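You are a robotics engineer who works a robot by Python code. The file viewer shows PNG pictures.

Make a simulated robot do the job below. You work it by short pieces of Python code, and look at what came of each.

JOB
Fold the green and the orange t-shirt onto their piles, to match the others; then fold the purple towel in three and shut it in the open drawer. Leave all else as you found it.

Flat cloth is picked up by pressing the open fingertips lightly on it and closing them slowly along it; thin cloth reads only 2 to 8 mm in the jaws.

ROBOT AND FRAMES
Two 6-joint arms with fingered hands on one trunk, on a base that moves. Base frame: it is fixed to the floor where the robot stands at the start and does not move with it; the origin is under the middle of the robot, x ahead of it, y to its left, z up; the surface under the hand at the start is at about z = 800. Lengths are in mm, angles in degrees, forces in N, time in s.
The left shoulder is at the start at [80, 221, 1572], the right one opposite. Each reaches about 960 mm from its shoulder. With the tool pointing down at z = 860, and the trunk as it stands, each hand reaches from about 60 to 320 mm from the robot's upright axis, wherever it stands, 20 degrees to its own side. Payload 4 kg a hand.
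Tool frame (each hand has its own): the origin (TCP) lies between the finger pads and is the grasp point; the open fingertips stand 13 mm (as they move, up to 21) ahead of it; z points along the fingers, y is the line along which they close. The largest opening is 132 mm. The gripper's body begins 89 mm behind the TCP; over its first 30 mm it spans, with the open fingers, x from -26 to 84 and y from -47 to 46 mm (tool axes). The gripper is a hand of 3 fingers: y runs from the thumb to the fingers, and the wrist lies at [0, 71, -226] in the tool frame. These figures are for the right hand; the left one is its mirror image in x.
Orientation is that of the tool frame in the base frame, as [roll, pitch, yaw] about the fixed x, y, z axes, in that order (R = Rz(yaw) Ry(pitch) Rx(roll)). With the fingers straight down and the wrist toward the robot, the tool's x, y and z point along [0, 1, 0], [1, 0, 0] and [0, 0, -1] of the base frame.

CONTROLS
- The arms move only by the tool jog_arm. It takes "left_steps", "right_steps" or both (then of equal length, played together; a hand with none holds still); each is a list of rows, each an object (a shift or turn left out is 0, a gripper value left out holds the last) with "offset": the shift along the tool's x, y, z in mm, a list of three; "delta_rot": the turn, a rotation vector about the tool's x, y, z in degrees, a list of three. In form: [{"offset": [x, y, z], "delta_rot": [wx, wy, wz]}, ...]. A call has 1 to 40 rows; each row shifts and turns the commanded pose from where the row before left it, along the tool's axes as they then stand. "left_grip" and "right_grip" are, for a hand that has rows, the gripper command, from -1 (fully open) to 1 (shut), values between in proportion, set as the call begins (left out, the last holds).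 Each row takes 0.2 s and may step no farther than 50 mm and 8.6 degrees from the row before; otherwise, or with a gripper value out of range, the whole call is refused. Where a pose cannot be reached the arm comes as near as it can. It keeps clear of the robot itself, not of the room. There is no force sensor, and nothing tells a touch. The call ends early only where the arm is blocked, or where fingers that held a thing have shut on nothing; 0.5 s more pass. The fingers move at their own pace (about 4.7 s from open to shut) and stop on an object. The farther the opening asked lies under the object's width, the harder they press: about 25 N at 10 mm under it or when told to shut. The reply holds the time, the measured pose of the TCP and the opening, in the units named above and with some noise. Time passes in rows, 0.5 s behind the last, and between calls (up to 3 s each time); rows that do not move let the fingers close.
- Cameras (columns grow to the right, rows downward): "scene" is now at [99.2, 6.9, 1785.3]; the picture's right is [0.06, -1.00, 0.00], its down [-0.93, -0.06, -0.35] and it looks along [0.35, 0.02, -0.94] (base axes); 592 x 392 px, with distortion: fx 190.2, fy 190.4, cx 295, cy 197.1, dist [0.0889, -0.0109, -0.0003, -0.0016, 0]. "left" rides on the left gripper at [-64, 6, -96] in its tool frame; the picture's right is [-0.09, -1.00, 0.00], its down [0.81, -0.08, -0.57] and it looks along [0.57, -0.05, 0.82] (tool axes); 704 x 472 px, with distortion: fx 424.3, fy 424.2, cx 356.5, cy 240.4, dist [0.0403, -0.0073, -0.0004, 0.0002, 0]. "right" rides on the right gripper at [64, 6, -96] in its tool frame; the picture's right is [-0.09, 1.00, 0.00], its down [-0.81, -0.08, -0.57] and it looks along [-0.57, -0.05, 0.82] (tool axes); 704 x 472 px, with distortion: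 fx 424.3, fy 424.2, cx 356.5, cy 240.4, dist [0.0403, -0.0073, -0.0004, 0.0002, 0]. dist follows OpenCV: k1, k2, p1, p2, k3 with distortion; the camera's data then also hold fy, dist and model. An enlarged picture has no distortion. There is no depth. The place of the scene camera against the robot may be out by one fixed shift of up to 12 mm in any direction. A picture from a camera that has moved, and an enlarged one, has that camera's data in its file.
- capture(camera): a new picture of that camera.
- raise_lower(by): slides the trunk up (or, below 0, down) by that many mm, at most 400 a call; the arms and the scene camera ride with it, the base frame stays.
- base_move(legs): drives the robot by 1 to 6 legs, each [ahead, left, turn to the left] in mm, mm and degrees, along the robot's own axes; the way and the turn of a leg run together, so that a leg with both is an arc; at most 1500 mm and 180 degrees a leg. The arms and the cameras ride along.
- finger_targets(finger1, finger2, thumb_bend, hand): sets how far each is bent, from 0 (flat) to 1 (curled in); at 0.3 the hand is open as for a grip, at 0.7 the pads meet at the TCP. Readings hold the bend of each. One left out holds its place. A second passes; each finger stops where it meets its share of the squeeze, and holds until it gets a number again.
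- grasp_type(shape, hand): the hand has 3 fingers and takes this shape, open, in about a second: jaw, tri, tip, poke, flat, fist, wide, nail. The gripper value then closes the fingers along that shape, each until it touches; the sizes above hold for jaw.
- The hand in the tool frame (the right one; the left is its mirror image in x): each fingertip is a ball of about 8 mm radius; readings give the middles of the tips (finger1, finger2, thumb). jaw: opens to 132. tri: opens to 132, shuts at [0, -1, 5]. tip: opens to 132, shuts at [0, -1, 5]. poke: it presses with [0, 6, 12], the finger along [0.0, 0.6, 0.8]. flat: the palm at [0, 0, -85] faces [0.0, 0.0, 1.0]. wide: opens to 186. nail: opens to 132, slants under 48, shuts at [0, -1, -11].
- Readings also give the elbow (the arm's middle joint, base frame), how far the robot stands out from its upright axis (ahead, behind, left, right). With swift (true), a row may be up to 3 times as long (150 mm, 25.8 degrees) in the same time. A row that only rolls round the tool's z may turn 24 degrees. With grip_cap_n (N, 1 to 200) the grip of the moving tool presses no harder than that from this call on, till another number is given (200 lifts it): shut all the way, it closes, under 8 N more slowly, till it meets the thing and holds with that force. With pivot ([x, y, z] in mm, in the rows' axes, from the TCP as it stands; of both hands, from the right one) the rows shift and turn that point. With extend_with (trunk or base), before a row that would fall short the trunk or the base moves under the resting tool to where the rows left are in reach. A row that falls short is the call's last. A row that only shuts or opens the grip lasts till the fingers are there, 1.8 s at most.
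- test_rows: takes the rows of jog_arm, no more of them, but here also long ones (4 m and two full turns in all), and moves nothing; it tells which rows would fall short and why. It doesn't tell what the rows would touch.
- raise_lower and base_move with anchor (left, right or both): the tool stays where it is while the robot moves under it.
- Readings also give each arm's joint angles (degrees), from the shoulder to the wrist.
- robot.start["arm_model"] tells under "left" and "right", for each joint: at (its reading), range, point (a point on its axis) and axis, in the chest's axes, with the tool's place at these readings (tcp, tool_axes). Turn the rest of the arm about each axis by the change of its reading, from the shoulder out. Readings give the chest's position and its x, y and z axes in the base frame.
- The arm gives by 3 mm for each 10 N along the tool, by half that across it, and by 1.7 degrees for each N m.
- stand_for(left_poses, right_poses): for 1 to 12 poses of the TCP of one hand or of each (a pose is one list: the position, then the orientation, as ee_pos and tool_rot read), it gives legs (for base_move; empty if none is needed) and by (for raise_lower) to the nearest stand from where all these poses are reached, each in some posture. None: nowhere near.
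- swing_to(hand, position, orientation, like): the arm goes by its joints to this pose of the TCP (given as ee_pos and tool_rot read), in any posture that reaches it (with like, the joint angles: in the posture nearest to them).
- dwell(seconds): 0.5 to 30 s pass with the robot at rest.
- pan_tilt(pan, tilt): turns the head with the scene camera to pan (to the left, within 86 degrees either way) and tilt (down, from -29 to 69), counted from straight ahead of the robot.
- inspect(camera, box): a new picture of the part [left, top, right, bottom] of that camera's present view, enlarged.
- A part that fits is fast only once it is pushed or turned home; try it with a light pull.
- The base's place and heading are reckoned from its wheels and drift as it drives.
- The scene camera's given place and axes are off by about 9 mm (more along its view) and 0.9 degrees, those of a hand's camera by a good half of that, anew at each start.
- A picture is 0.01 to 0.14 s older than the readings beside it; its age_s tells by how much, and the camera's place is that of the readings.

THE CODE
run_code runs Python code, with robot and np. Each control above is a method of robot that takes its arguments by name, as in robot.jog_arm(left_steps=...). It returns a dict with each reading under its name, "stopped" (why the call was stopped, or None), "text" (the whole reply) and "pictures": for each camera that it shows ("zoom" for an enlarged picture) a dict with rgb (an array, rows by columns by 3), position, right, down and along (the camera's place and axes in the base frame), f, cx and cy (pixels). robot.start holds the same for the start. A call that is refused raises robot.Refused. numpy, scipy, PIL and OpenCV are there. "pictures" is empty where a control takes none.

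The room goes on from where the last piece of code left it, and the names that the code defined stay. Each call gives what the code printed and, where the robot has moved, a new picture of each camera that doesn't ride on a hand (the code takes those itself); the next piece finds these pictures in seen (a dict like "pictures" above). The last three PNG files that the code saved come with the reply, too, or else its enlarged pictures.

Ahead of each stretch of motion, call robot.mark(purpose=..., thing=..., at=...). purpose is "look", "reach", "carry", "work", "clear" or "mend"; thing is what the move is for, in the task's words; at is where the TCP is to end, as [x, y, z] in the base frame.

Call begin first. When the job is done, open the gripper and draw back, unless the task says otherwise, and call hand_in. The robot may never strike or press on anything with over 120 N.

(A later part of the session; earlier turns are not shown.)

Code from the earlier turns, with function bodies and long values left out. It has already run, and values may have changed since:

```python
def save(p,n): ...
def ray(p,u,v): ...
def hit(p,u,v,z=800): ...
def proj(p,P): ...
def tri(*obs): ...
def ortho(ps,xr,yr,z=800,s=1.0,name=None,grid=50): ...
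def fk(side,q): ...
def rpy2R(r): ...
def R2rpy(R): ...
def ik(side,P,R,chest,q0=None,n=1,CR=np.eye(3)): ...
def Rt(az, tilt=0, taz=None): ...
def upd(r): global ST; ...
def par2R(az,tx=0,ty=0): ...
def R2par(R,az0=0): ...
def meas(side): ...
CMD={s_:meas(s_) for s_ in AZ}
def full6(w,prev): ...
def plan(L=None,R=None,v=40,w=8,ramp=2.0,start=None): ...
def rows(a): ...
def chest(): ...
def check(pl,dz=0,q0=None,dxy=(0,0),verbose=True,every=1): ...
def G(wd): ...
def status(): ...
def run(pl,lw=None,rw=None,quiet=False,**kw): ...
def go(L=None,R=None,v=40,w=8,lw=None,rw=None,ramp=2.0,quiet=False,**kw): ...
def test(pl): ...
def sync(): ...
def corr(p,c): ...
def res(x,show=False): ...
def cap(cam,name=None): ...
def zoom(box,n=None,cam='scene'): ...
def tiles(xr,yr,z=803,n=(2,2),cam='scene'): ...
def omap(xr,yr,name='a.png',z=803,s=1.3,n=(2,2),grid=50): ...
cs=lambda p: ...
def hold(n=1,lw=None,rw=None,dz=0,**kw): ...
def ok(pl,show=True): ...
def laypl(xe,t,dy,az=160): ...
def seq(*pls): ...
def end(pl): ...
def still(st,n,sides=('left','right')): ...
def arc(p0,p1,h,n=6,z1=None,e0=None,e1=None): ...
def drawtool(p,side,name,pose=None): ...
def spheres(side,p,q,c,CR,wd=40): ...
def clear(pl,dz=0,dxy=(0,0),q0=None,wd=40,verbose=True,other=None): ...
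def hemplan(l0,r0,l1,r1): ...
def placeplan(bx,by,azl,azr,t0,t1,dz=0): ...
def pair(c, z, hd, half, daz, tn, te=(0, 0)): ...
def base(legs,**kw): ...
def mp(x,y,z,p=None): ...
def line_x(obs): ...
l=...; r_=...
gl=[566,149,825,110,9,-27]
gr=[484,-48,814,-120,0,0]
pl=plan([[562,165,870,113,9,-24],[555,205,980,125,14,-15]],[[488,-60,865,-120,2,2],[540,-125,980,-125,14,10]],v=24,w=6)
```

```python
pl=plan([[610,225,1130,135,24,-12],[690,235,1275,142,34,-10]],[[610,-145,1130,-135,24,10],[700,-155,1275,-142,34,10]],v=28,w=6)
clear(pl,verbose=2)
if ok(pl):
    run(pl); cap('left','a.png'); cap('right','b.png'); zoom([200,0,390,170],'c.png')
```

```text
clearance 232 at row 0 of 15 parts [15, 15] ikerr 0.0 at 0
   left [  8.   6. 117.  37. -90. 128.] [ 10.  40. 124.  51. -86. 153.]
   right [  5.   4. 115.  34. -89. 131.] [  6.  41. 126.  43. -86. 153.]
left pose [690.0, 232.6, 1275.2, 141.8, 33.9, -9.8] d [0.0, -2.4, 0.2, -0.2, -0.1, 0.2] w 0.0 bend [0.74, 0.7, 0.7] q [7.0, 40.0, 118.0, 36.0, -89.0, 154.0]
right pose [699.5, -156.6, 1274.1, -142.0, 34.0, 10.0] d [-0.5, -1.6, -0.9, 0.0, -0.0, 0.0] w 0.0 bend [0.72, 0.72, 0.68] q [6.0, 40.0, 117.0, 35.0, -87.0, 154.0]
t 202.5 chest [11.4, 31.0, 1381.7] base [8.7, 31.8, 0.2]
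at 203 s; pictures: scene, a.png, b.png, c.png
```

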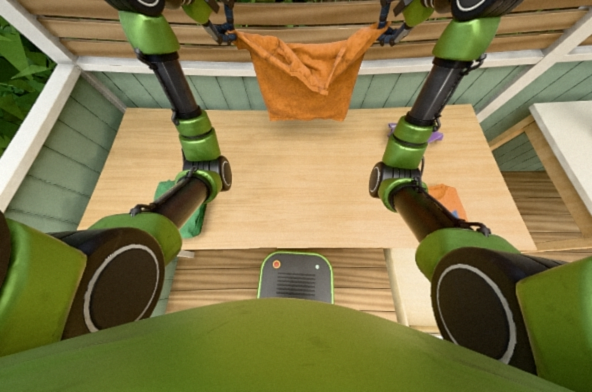

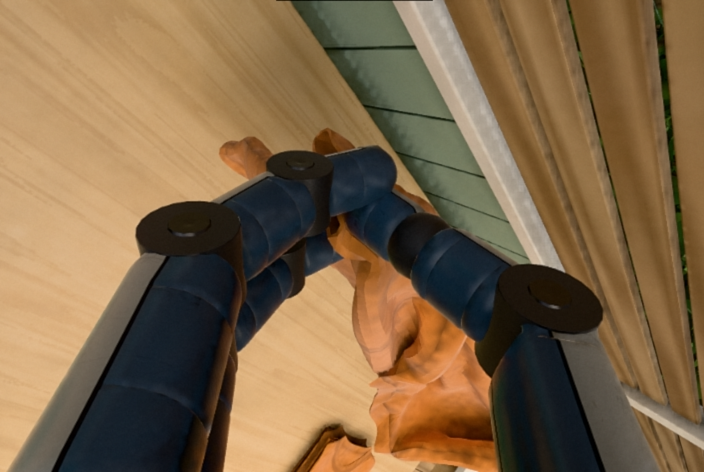

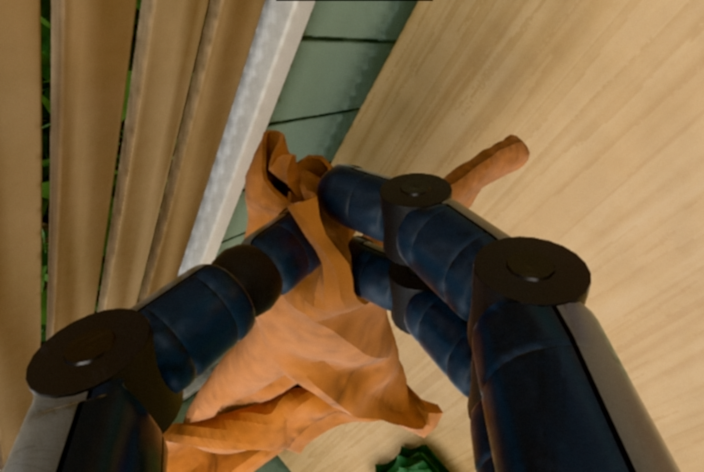

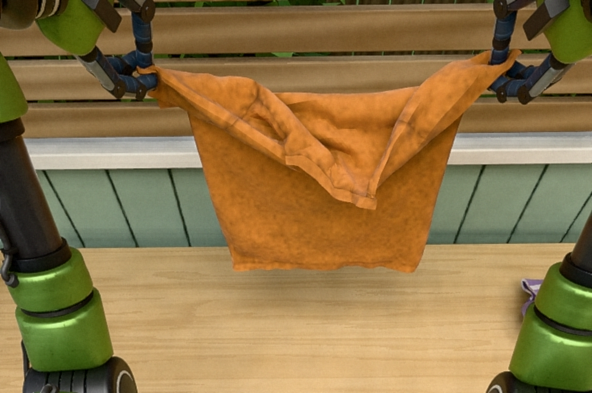

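```python
pl=plan([[760,251,1215,146,34,-8]],[[765,-171,1215,-146,34,8]],v=20,w=6)
if ok(pl):
    run(pl); l=cap('left','a.png'); r_=cap('right','b.png'); pz=zoom([200,20,390,170],'c.png')
```

```text
left pose [759.8, 248.6, 1215.2, 145.7, 34.1, -7.9] d [-0.2, -2.4, 0.2, -0.3, 0.1, 0.1] w 0.0 bend [0.74, 0.7, 0.7] q [7.0, 39.0, 104.0, 34.0, -76.0, 147.0]
right pose [764.9, -172.6, 1213.7, -145.8, 34.0, 8.2] d [-0.1, -1.6, -1.3, 0.2, -0.0, 0.2] w 0.0 bend [0.72, 0.72, 0.68] q [6.0, 39.0, 104.0, 33.0, -75.0, 148.0]
t 208.1 chest [11.5, 31.0, 1381.7] base [8.7, 31.8, 0.2]
at 209 s; pictures: scene, a.png, b.png, c.png
```

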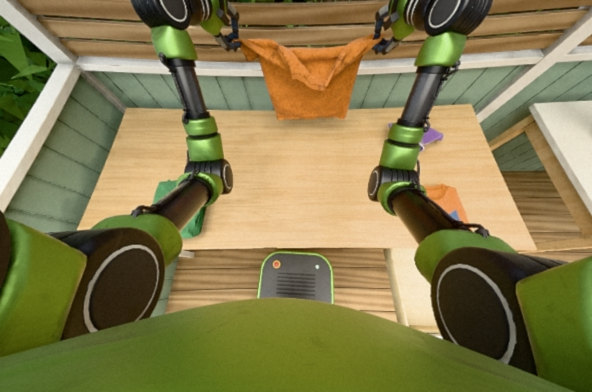

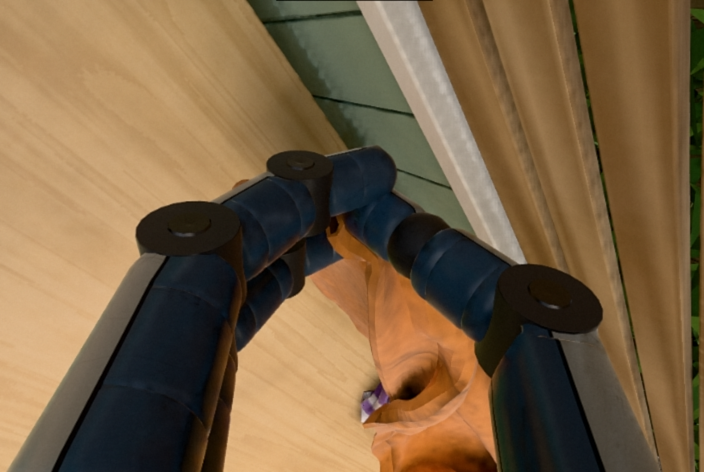

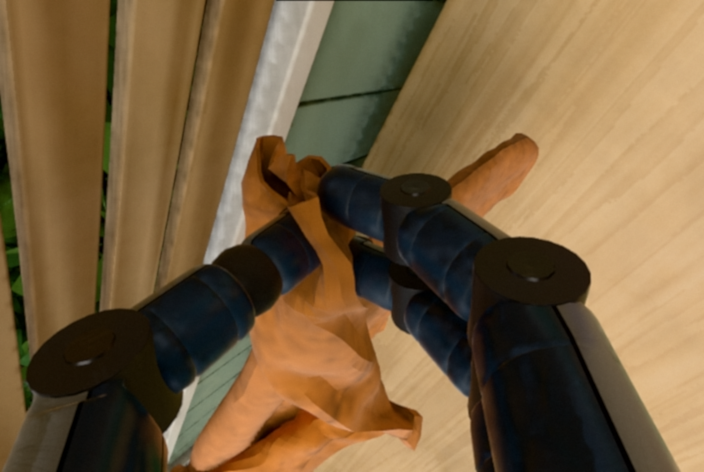

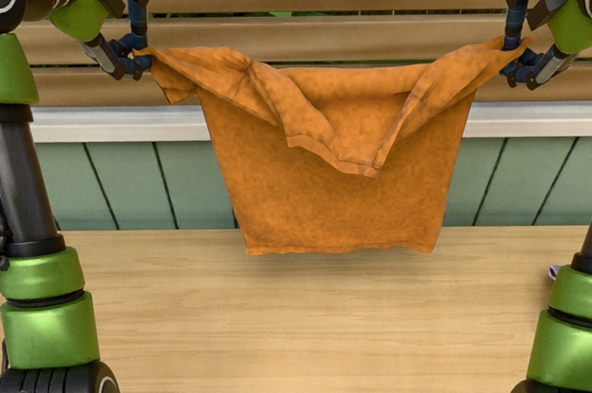

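```python
print('neck',tri((r_,418,445),(pz,377,177)),'hemR',tri((r_,525,135),(pz,432,253)))
for uv in[(248,254),(432,253),(200,97),(473,97),(168,103),(320,70)]:
    o,d=ray(pz,*uv); print(uv,(o+d*(775-o[0])/d[0]).round())
pl=plan([[765,268,1195,148,34,-6]],[[770,-188,1195,-148,34,6]],v=10,w=6)
if ok(pl):
    run(pl); l=cap('left','a.png'); r_=cap('right','b.png'); pz=zoom([200,20,390,170],'c.png')
```

```text
neck (array([ 681.7,  -29.3, 1127.5]), [2.7, 2.7]) hemR (array([ 770.8, -145.8,  914.5]), [3.9, 3.9])
(248, 254) [775. 155. 888.]
(432, 253) [ 775. -151.  907.]
(200, 97) [ 775.  191. 1151.]
(473, 97) [ 775. -141. 1161.]
(168, 103) [ 775.  233. 1142.]
(320, 70) [ 775.   44. 1186.]
left pose [765.6, 265.6, 1195.5, 147.9, 34.0, -6.1] d [0.6, -2.4, 0.5, -0.1, 0.0, -0.1] w 0.0 bend [0.74, 0.7, 0.7] q [8.0, 37.0, 103.0, 33.0, -73.0, 146.0]
right pose [770.0, -189.2, 1193.9, -147.9, 34.0, 6.4] d [0.0, -1.2, -1.1, 0.1, 0.0, 0.4] w 0.0 bend [0.72, 0.72, 0.68] q [7.0, 37.0, 103.0, 32.0, -72.0, 147.0]
t 213.1 chest [11.7, 31.0, 1381.7] base [8.7, 31.8, 0.2]
at 214 s; pictures: scene, a.png, b.png, c.png
```

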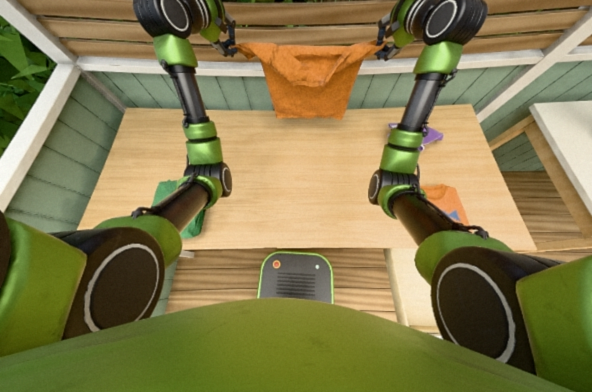

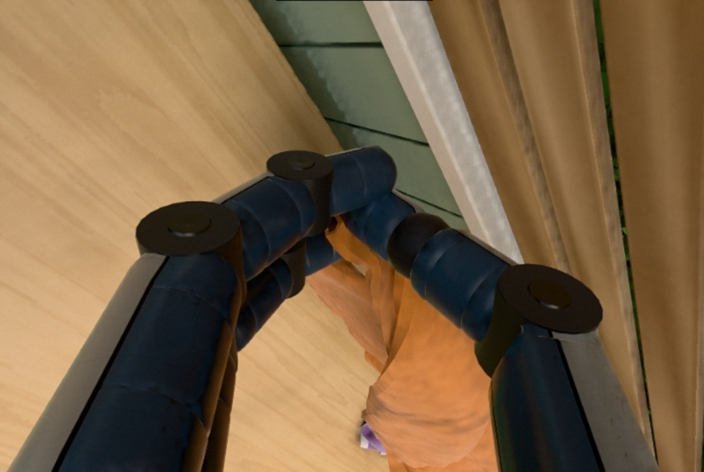

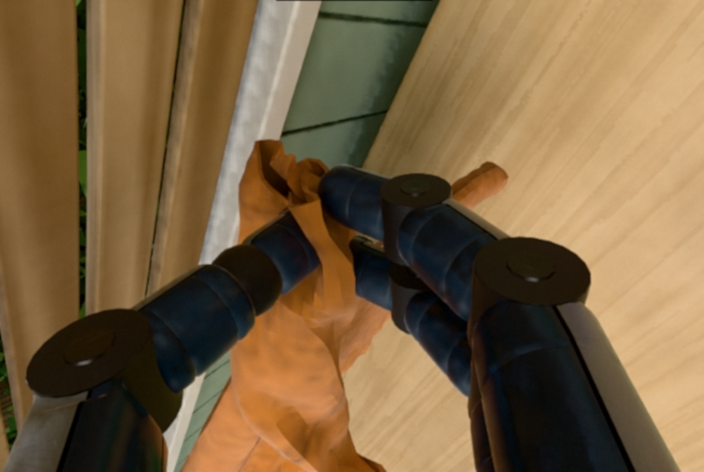

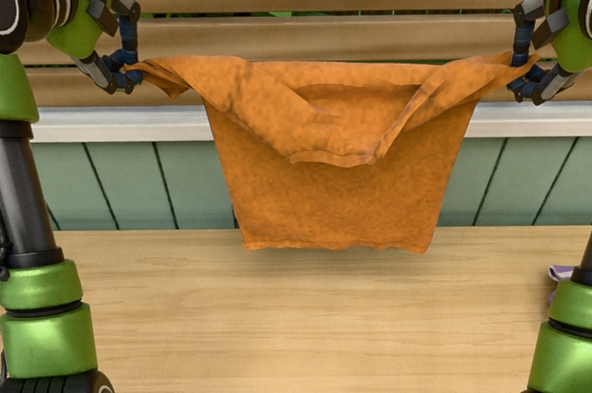

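```python
pl=plan([[755,268,1130,148,30,-6],[712,268,1082,150,27,-5],[600,268,975,152,21,-4],[520,268,905,154,17,-3]],
        [[760,-188,1130,-148,30,6],[717,-188,1082,-150,27,5],[605,-188,975,-152,21,4],[525,-188,905,-154,17,3]],v=28,w=6)
if ok(pl):
    robot.mark(purpose='work',thing='orange t-shirt',at=[430,268,826])
    run(pl); l=cap('left','a.png'); r_=cap('right','b.png'); pz=zoom([210,110,380,240],'c.png')
```

```text
left pose [520.7, 266.3, 904.8, 154.2, 17.0, -2.9] d [0.7, -1.7, -0.2, 0.2, -0.0, 0.1] w 0.0 bend [0.74, 0.7, 0.7] q [10.0, -9.0, 121.0, 30.0, -64.0, 141.0]
right pose [525.1, -188.7, 904.4, -154.0, 17.1, 3.1] d [0.1, -0.7, -0.6, -0.0, 0.1, 0.1] w 0.0 bend [0.72, 0.72, 0.68] q [8.0, -9.0, 121.0, 28.0, -62.0, 143.0]
t 220.8 chest [8.9, 31.0, 1381.7] base [8.7, 31.8, 0.2]
at 221 s; pictures: scene, a.png, b.png, c.png
```

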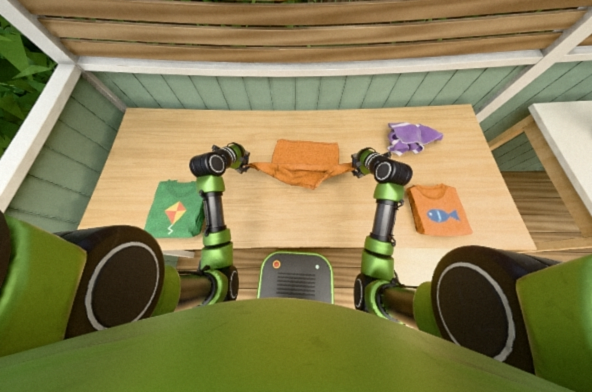

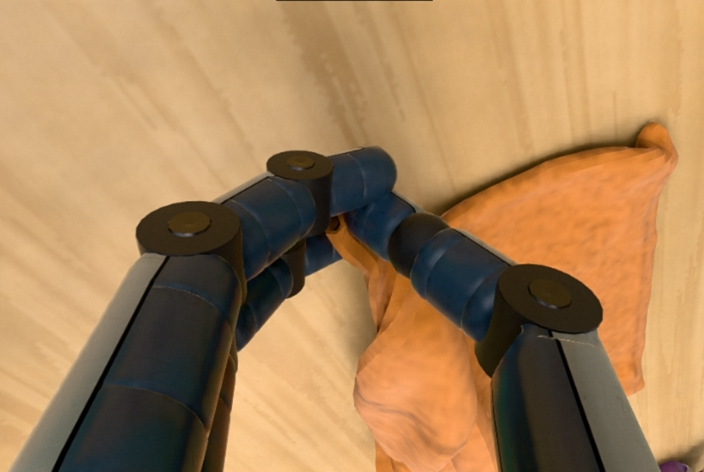

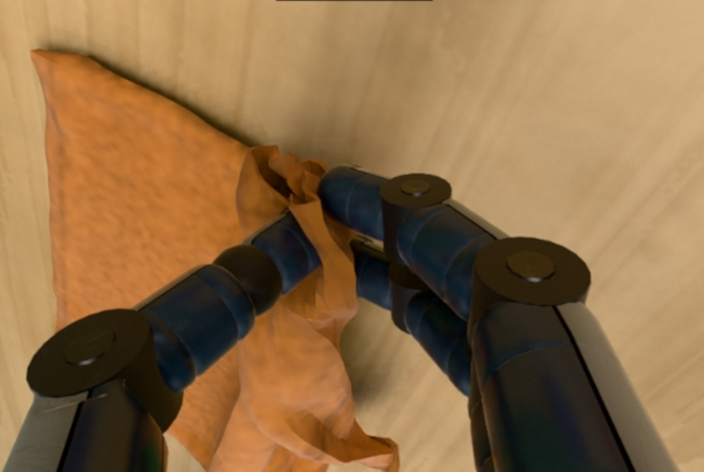

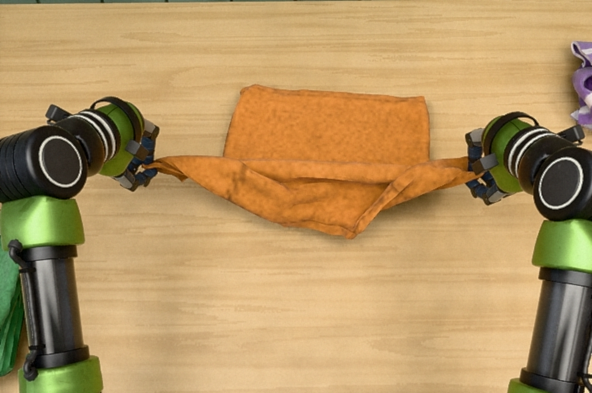

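```python
print('neck',tri((r_,396,440),(pz,353,238)),'hemR',tri((r_,32,51),(pz,425,97)),'hemL',tri((l,655,125),(pz,250,86)))
pl=plan([[512,268,868,155,15,-3],[508,268,838,156,13,-3],[490,268,826,157,12,-3],[462,268,824,158,12,-3]],
        [[517,-188,868,-155,15,3],[513,-188,838,-156,13,3],[495,-188,826,-157,12,3],[467,-188,824,-158,12,3]],v=16,w=6)
if ok(pl):
    run(pl); l=cap('left','a.png'); r_=cap('right','b.png'); omap((280,820),(-270,350),'c.png',z=805,s=1.5)
```

```text
neck (array([451.4, -25.2, 839.5]), [0.1, 0.1]) hemR (array([ 720.5, -139. ,  812.5]), [0.4, 0.4]) hemL (array([739.8, 149.5, 790.1]), [3.9, 3.9])
left pose [463.0, 266.3, 824.3, 158.0, 12.3, -3.0] d [1.0, -1.7, 0.3, 0.0, 0.3, 0.0] w 0.0 bend [0.74, 0.7, 0.7] q [11.0, -17.0, 116.0, 30.0, -55.0, 139.0]
right pose [467.0, -188.9, 822.9, -157.8, 12.2, 2.9] d [0.0, -0.9, -1.1, 0.2, 0.2, -0.1] w 0.0 bend [0.72, 0.72, 0.68] q [8.0, -17.0, 116.0, 28.0, -54.0, 142.0]
t 223.4 chest [8.2, 30.9, 1381.7] base [8.7, 31.8, 0.2]
at 224 s; pictures: scene, a.png, b.png, c.png
```

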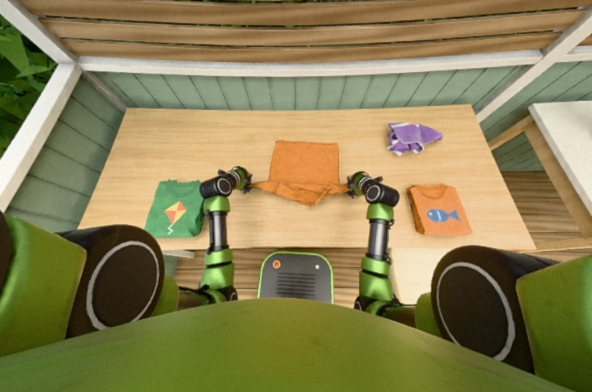

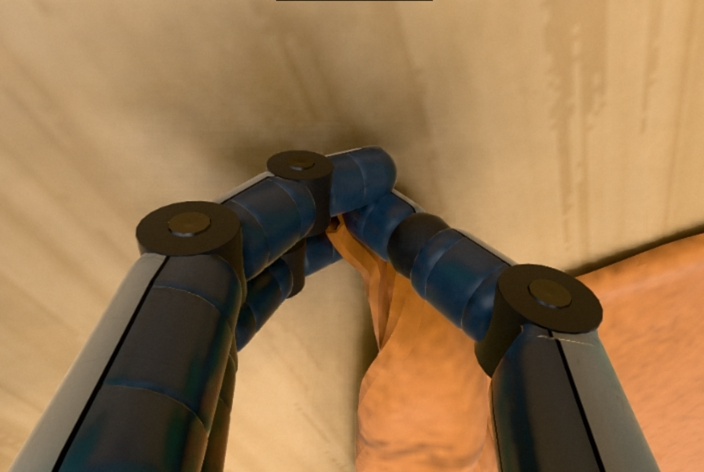

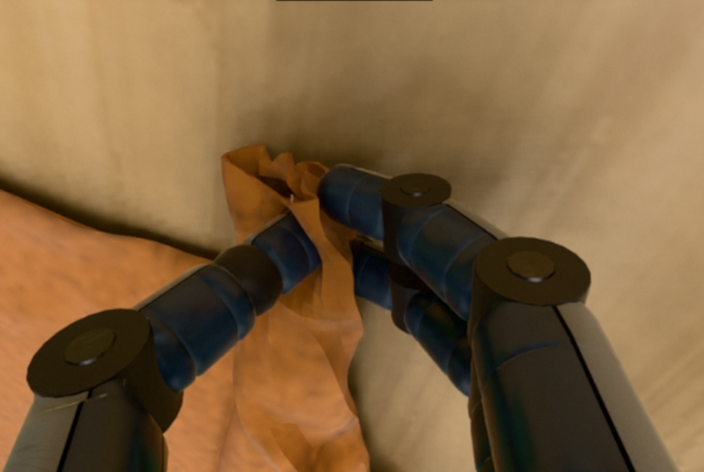

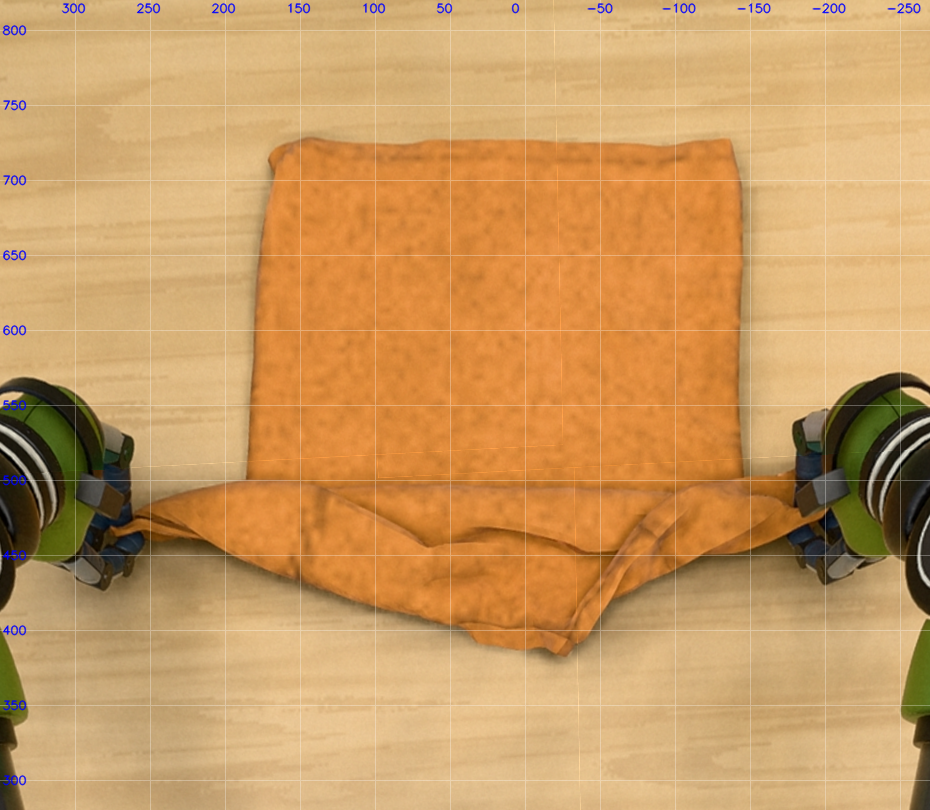

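```python
robot.mark(purpose='clear',thing='orange t-shirt',at=[440,250,900])
p0=still(CMD,4)
p1=plan([[455,282,850,156,10,-3],[430,240,915,145,6,-3]],[[460,-204,850,-156,10,3],[430,-180,915,-145,6,3]],v=24)
pl=seq(p0,p1)
if ok(pl):
    run(pl,lw=46,rw=46); l=cap('left','a.png'); r_=cap('right','b.png'); omap((280,820),(-270,350),'c.png',z=805,s=1.5)
```

```text
left pose [430.8, 238.4, 914.7, 145.3, 6.3, -2.8] d [0.8, -1.6, -0.3, 0.3, 0.3, 0.2] w 45.5 bend [0.56, 0.56, 0.56] q [8.0, -15.0, 132.0, 30.0, -80.0, 141.0]
right pose [429.7, -181.2, 913.7, -145.1, 5.9, 3.1] d [-0.3, -1.2, -1.3, -0.1, -0.1, 0.1] w 46.5 bend [0.56, 0.56, 0.56] q [10.0, -15.0, 132.0, 31.0, -81.0, 140.0]
t 227.7 chest [8.2, 30.9, 1381.7] base [8.7, 31.8, 0.2]
at 228 s; pictures: scene, a.png, b.png, c.png
```

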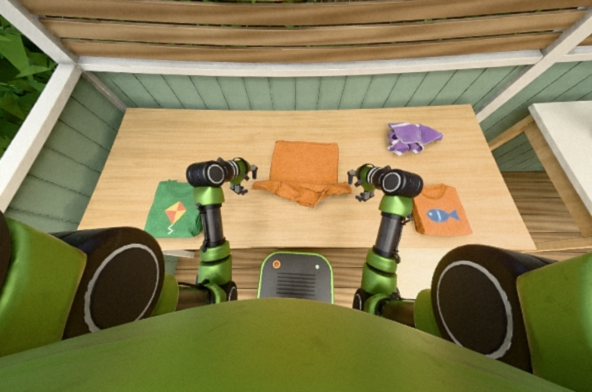

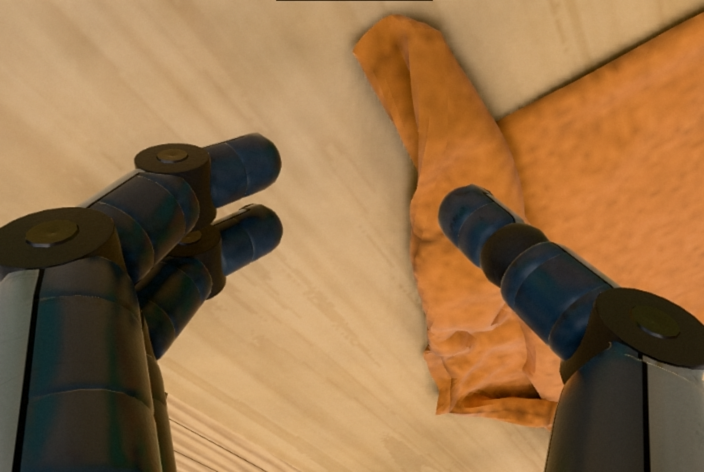

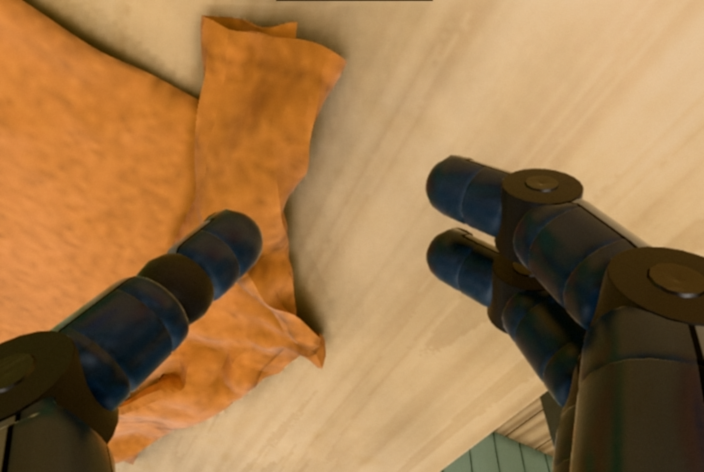

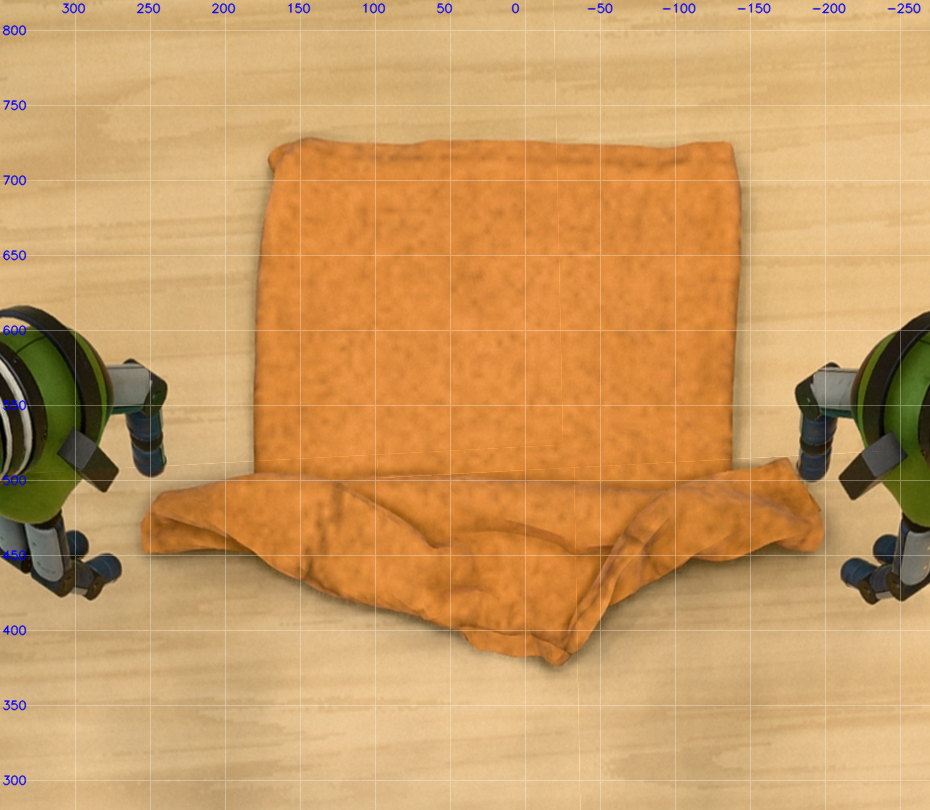

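```python
zl=zoom([330,0,620,440],'a.png','left'); zr=zoom([90,0,370,470],'b.png','right'); zs=zoom([248,170,358,215],'c.png')
```

```text
at 228 s; pictures: a.png, b.png, c.png
```

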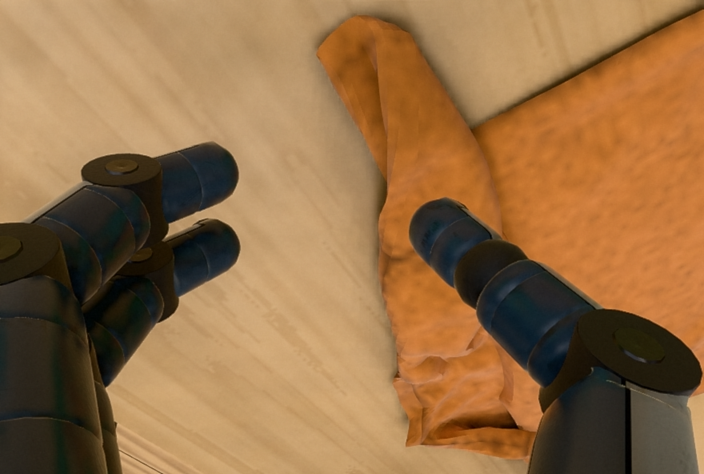

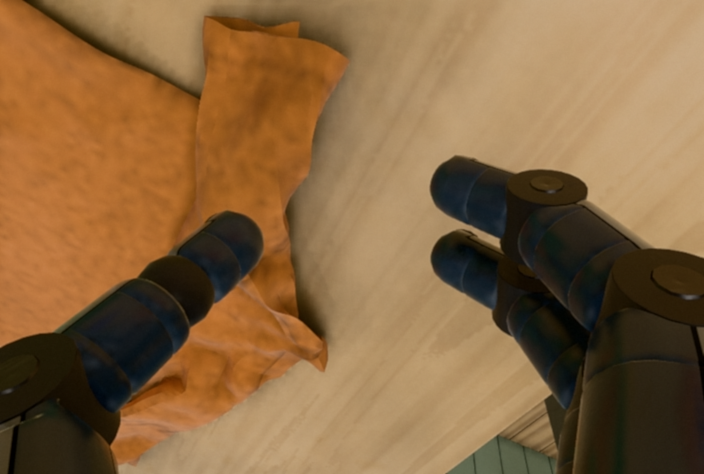

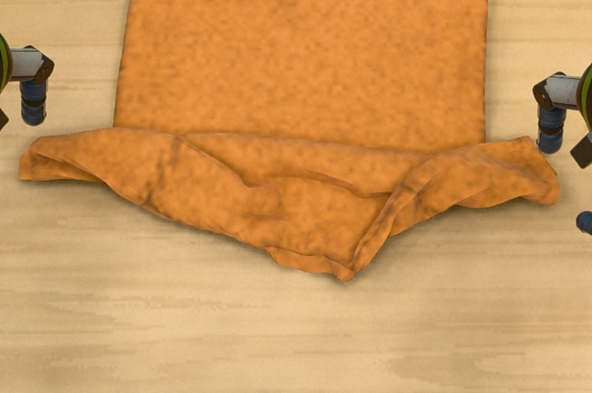

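```python
print('neckR',tri((r_,323,366),(zs,347,280)),tri((l,437,414),(zs,347,280)),tri((l,437,414),(r_,323,366)))
print('collarL',tri((l,424,351),(zs,268,252)))
print('shoulderL',tri((l,411,238),(zs,146,207)), 'cuffL',tri((l,353,50),(zs,20,179)))
print('band',tri((r_,275,312),(zs,378,230)),tri((r_,243,280),(zs,393,200)),'cuffR',tri((r_,346,60),(zs,557,203)),tri((r_,203,17),(zs,528,137)))
ortho(r_,(340,540),(-230,80),z=820,s=3,name='a.png'); ortho(l,(340,540),(-50,280),z=820,s=3,name='b.png'); ortho(zs,(340,540),(-230,280),z=820,s=2.5,name='c.png');
```

```text
neckR (array([371.5, -21.7, 823.7]), [0.4, 0.4]) (array([371.9, -21.9, 818.8]), [0.8, 0.8]) (array([371.4, -18.3, 820.9]), [0.7, 0.7])
collarL (array([394. ,  42.7, 809.2]), [2.4, 2.4])
shoulderL (array([429.3, 144.5, 810.4]), [0.6, 0.6]) cuffL (array([450.9, 252.9, 806.7]), [0.0, 0.0])
band (array([417.5, -45.6, 820.2]), [1.5, 1.5]) (array([444.4, -57.7, 819.6]), [1.3, 1.3]) cuffR (array([ 452.4, -194.8,  808.3]), [0.2, 0.2]) (array([ 515.8, -175.1,  801.1]), [0.2, 0.2])
at 228 s; pictures: a.png, b.png, c.png
```

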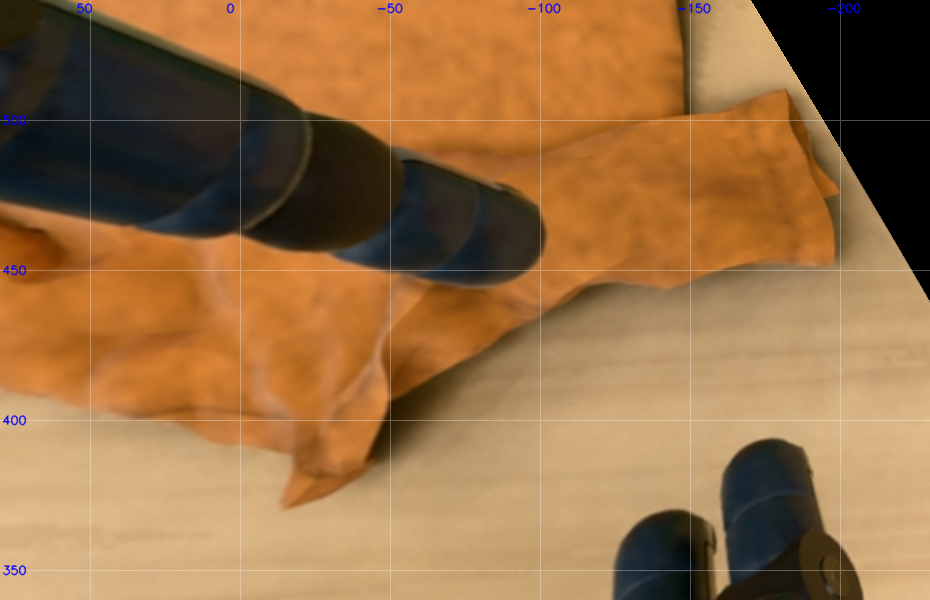

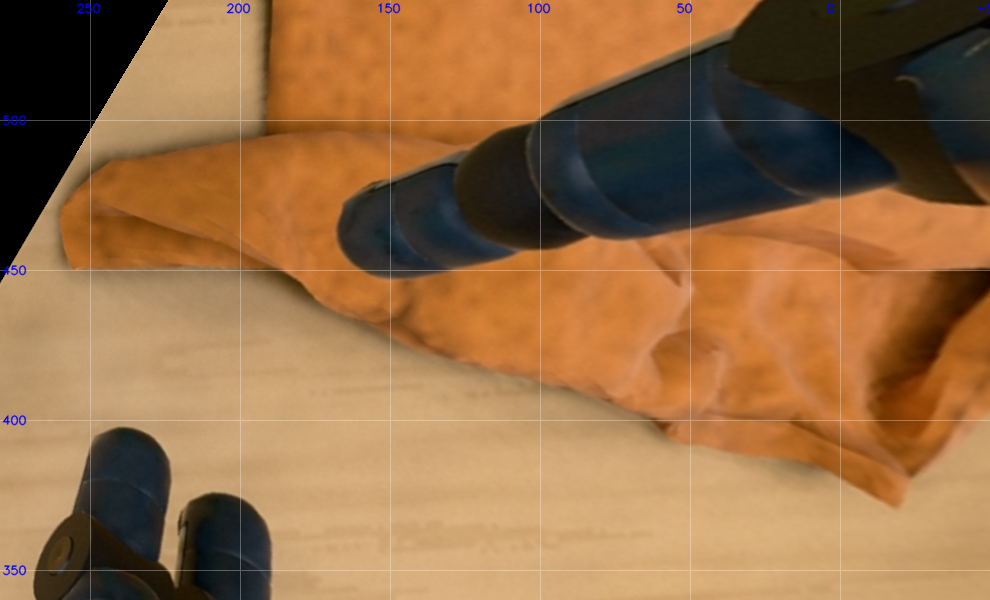

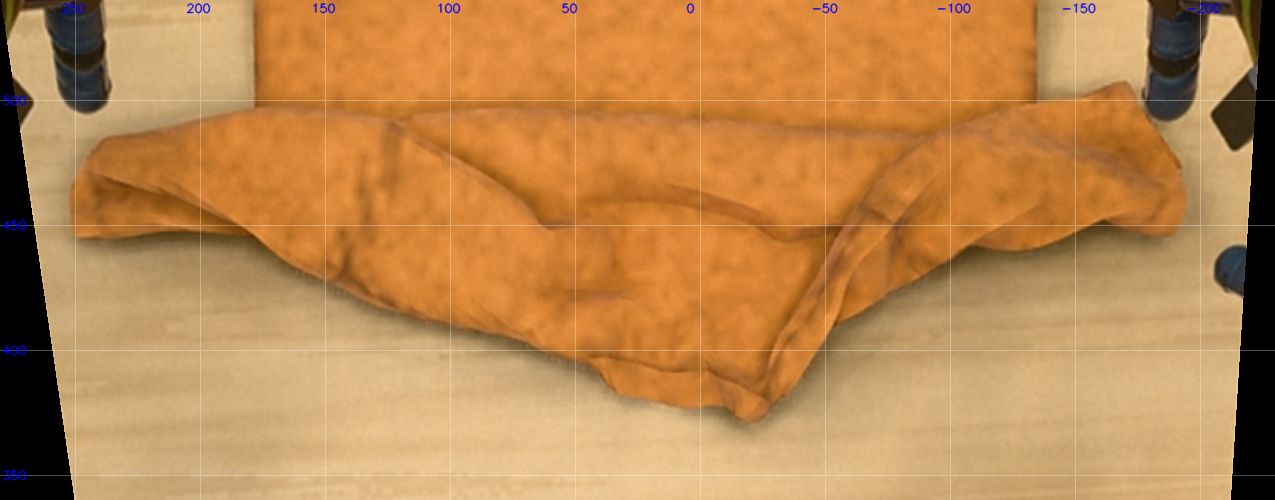

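```python
gl=[424,132,814,148,0,0]; gr=[420,-55,814.5,-125,0,0]
pa=plan([[424,145,865,148,2,-1],gl],[[420,-70,865,-128,2,1],gr],v=26)
e=end(pa)
pb=plan([[412,133,860,146,3,-2],[375,136,890,142,6,-5],[335,138,850,138,6,-6],[325,138,826,136,6,-6]],[[408,-58,860,-127,3,2],[370,-66,890,-130,6,5],[330,-70,850,-133,6,6],[320,-70,826,-134,6,6]],v=20,start=e)
clear(seq(pa,pb),verbose=2); print(ok(seq(pa,pb)))
```

```text
clearance 90 at row 9 of 21 parts [6, 5] ikerr 0.0 at 7
   left [-16. -33. 115.  12. -81. 141.] [  9. -14. 134.  30. -54. 162.]
   right [-16. -33. 113.  25. -81. 138.] [  9. -12. 134.  30. -54. 144.]
True
at 228 s; pictures: scene
```

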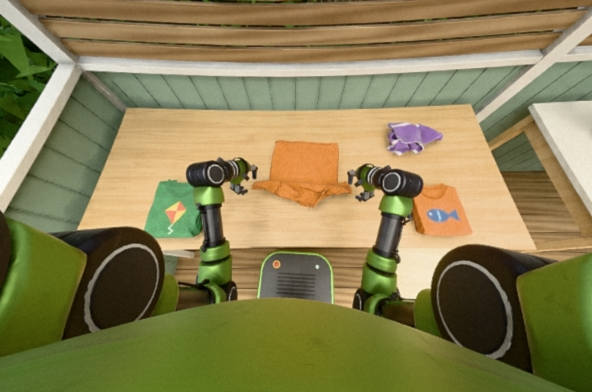

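```python
robot.mark(purpose='reach',thing='orange t-shirt',at=gl[:3])
run(pa,lw=36,rw=40,quiet=True); hold(8,lw=0,rw=0)
robot.mark(purpose='work',thing='orange t-shirt',at=[325,138,826])
h=7; run({s_:p[:h+1] for s_,p in pb.items()})
l=cap('left','a.png'); r_=cap('right','b.png'); zoom([230,125,380,235],'c.png');
```

```text
left pose [425.4, 129.8, 815.9, 148.0, 0.4, -0.0] d [1.4, -2.2, 1.9, -0.0, 0.4, -0.0] w 0.0 bend [0.72, 0.72, 0.69] q [-17.0, -14.0, 116.0, 11.0, -63.0, 163.0]
right pose [420.0, -55.1, 815.1, -124.9, 0.2, 0.1] d [0.0, -0.1, 0.6, 0.1, 0.2, 0.1] w 0.0 bend [0.72, 0.73, 0.68] q [-14.0, -12.0, 114.0, 26.0, -71.0, 138.0]
t 233.7 chest [7.7, 31.0, 1381.7] base [8.7, 31.8, 0.2]
left pose [365.0, 134.9, 885.7, 141.1, 6.0, -5.2] d [0.3, -1.7, -0.5, 0.1, -0.0, 0.2] w 0.0 bend [0.72, 0.72, 0.69] q [-15.0, -26.0, 134.0, 20.0, -64.0, 155.0]
right pose [358.6, -68.9, 886.0, -130.5, 5.9, 5.5] d [-1.0, -1.5, -0.2, 0.2, -0.1, 0.1] w 0.0 bend [0.72, 0.73, 0.68] q [-13.0, -26.0, 134.0, 28.0, -69.0, 142.0]
t 235.9 chest [7.9, 30.9, 1381.7] base [8.7, 31.8, 0.2]
at 236 s; pictures: scene, a.png, b.png, c.png
```

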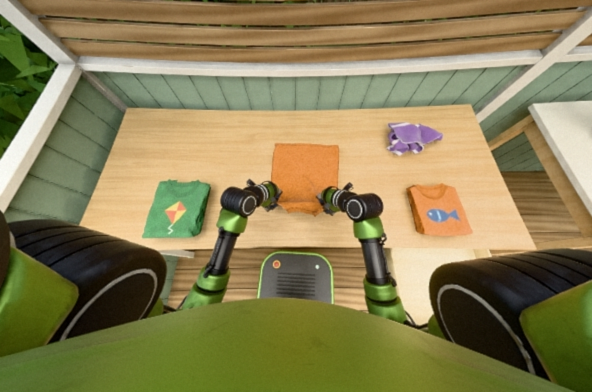

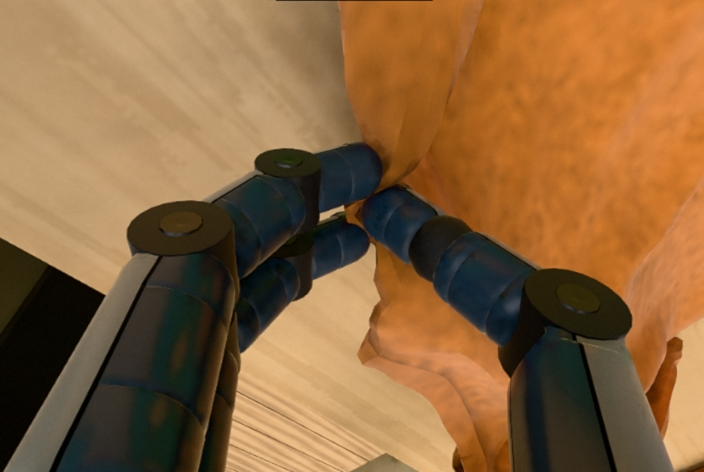

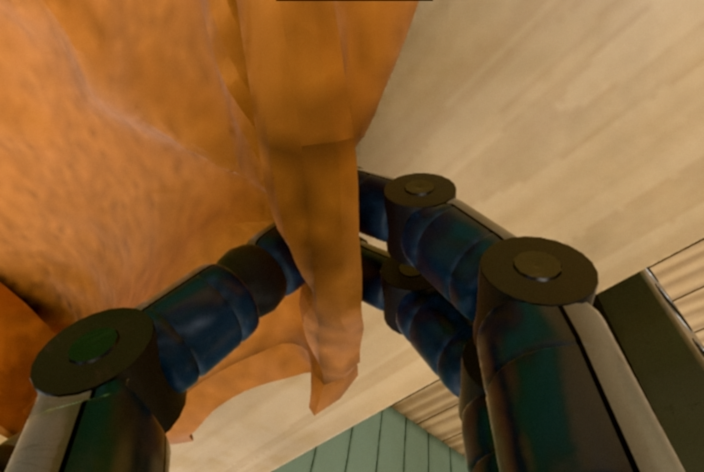

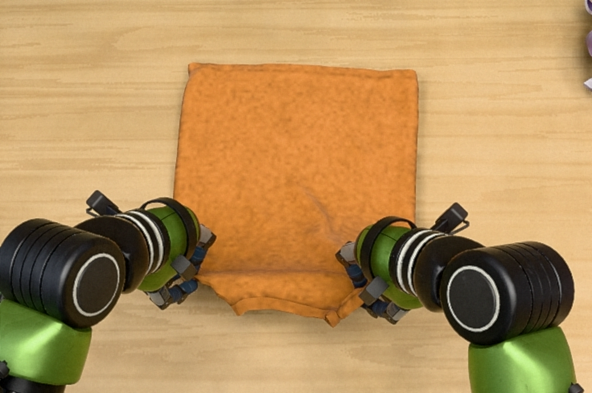

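```python
p0=plan([[354,139,850,138,6,-6],[348,140,825,136,6,-6]],[[349,-71,850,-133,6,6],[343,-72,825,-134,6,6]],v=16); e=end(p0)
p1=plan([[336,150,828,136,4,-6],[335,170,875,135,4,-5],[420,275,915,130,3,-3]],[[329,-86,828,-134,4,6],[330,-110,875,-134,4,5],[420,-225,915,-130,3,3]],v=24,start=e)
if ok(seq(p0,p1)):
    run(p0,quiet=True)
    robot.mark(purpose='clear',thing='orange t-shirt',at=[420,275,915])
    run(seq(still(CMD,3),p1),lw=44,rw=44); l=cap('left','a.png'); r_=cap('right','b.png'); omap((250,790),(-290,330),'c.png',z=805,s=1.5)
```

```text
left pose [421.5, 273.1, 914.6, 130.1, 3.1, -3.0] d [1.5, -1.9, -0.4, 0.1, 0.1, -0.0] w 45.0 bend [0.56, 0.57, 0.56] q [17.0, -10.0, 128.0, 40.0, -96.0, 125.0]
right pose [419.6, -226.4, 913.7, -130.0, 3.0, 3.3] d [-0.4, -1.4, -1.3, 0.0, 0.0, 0.3] w 45.0 bend [0.57, 0.57, 0.56] q [21.0, -10.0, 128.0, 42.0, -97.0, 123.0]
t 242.5 chest [8.5, 30.9, 1381.7] base [8.7, 31.8, 0.2]
at 242 s; pictures: scene, a.png, b.png, c.png
```

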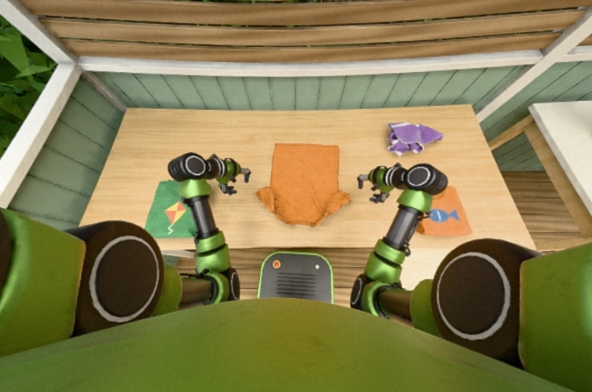

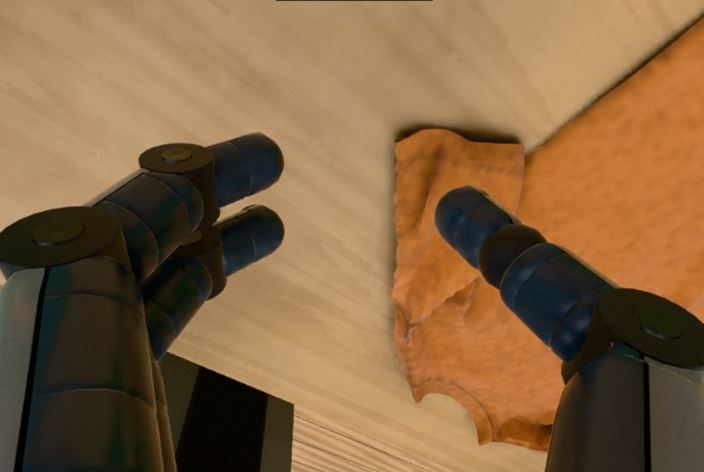

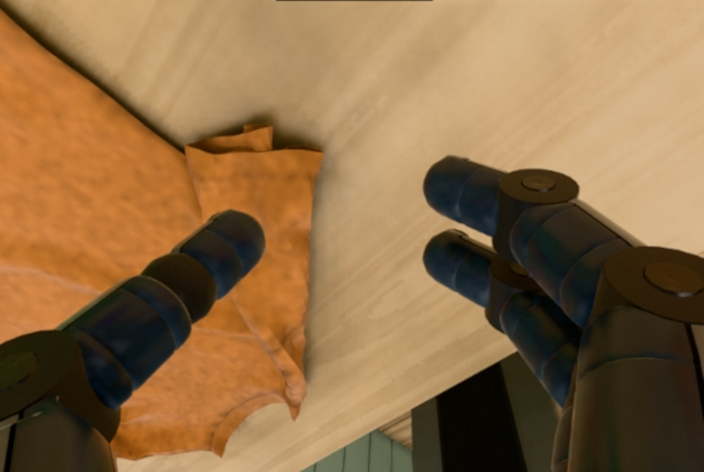

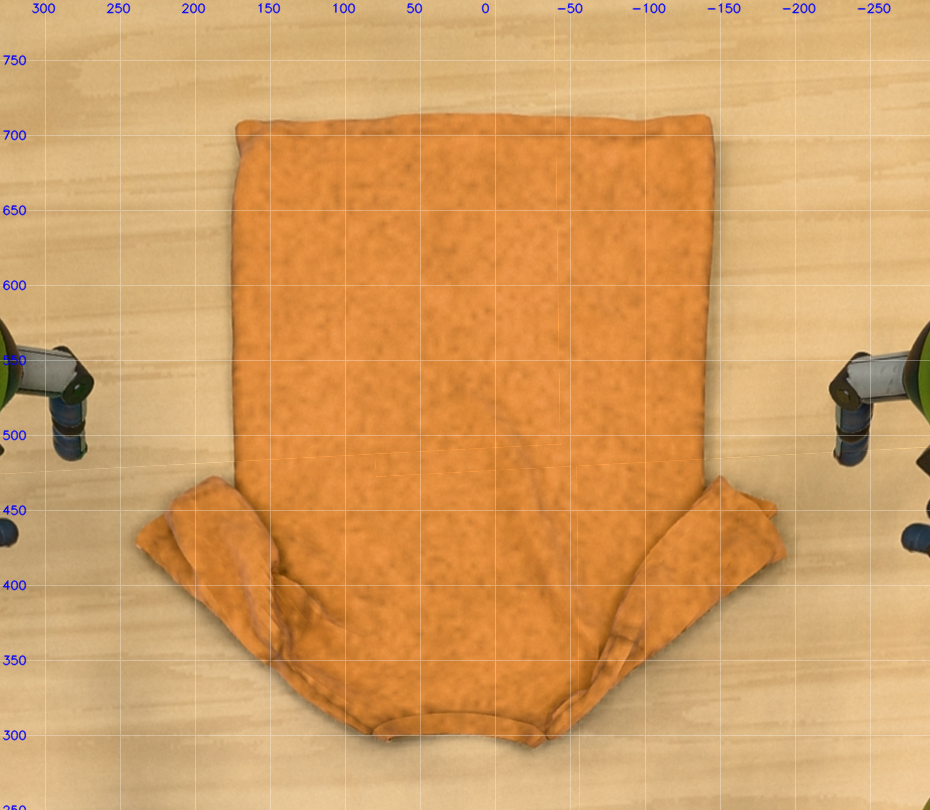

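```python
gl=[434,214,814.5,108,0,0]; gr=[686,151,816,-112,7,3]
pa=plan([[428,245,895,120,2,-2],[434,218,855,110,0,0],gl],[[560,-40,930,-122,6,3],[682,140,865,-113,8,4],gr],v=36,ramp=2.5)
e=end(pa)
pc=plan([[439,198,814.5]],[[681,138,816]],v=2.8,ramp=0,start=e); e2=end(pc)
pb=plan(arc(e2['left'],[436,14,829,112,6,6],62),arc(e2['right'],[684,74,827,-112,9,14],26),v=22,start=e2)
e3=end(pb)
pr=plan([[436,-4,829,112,4,2],[436,-36,830,112,4,0]],[[684,56,826,-112,8,6],[684,24,826,-112,8,0]],v=12,start=e3,ramp=1)
pl=seq(pa,pc,pb,pr); clear(pl,verbose=2); print(ok(pl))
```

```text
clearance 26 at row 43 of 43 parts [2, 21] ikerr 0.0 at 37
   left [-36. -10. 104.  16. -97. 107.] [ 18.   0. 128.  41. -67. 144.]
   right [-26.  -9.  39.  28. -97. 109.] [ 20.  42. 128.  50. -47. 138.]
True
at 242 s; pictures: scene
```

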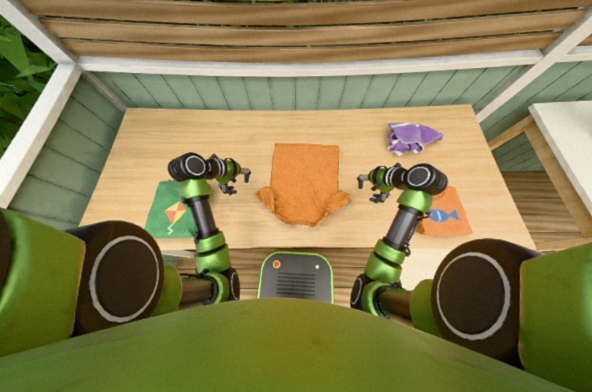

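```python
gl=[434,214,814,108,0,0]; gr=[684,151,813.5,-112,4,-3]
pa=plan([[428,245,895,120,2,-2],[434,218,855,110,0,0],gl],[[560,-40,930,-122,6,3],[680,140,865,-113,8,0],gr],v=36,ramp=2.5)
clear(pa,verbose=2)
if ok(pa):
    robot.mark(purpose='reach',thing='orange t-shirt',at=gl[:3])
    run(pa,lw=36,rw=30)
    pc=plan([[439,198,814.5]],[[679,138,814]],v=2.8,ramp=0); run(seq(pc,still(end(pc),1)),lw=0,rw=0)
    l=cap('left','a.png'); r_=cap('right','b.png'); omap((250,790),(-290,330),'c.png',z=805,s=1.5)
```

```text
clearance 112 at row 17 of 17 parts [7, 6] ikerr 0.0 at 5
   left [  5. -10. 110.  39. -97. 107.] [ 18.  -7. 128.  41. -91. 124.]
   right [-27.  -9.  27.  26. -97. 122.] [ 20.  48. 128.  41. -46. 138.]
left pose [436.2, 212.8, 816.1, 108.3, 0.3, 0.1] d [2.2, -1.2, 2.1, 0.3, 0.3, 0.1] w 35.5 bend [0.59, 0.59, 0.59] q [5.0, -8.0, 111.0, 39.0, -91.0, 108.0]
right pose [684.8, 150.6, 815.7, -111.9, 4.0, -3.1] d [0.8, -0.4, 2.2, 0.1, 0.0, -0.1] w 30.2 bend [0.61, 0.61, 0.61] q [-27.0, 46.0, 33.0, 28.0, -49.0, 124.0]
t 246.4 chest [8.6, 31.7, 1382.0] base [8.7, 31.8, 0.2]
left pose [441.2, 196.7, 816.1, 108.3, 0.3, 0.2] d [2.2, -1.3, 1.6, 0.3, 0.3, 0.2] w 0.0 bend [0.71, 0.71, 0.72] q [2.0, -7.0, 110.0, 38.0, -89.0, 110.0]
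right pose [679.5, 138.1, 816.5, -111.9, 4.1, -2.9] d [0.5, 0.1, 2.5, 0.1, 0.1, 0.1] w 0.0 bend [0.7, 0.71, 0.7] q [-26.0, 42.0, 40.0, 28.0, -52.0, 125.0]
t 248.5 chest [8.4, 31.2, 1381.7] base [8.7, 31.8, 0.2]
at 249 s; pictures: scene, a.png, b.png, c.png
```

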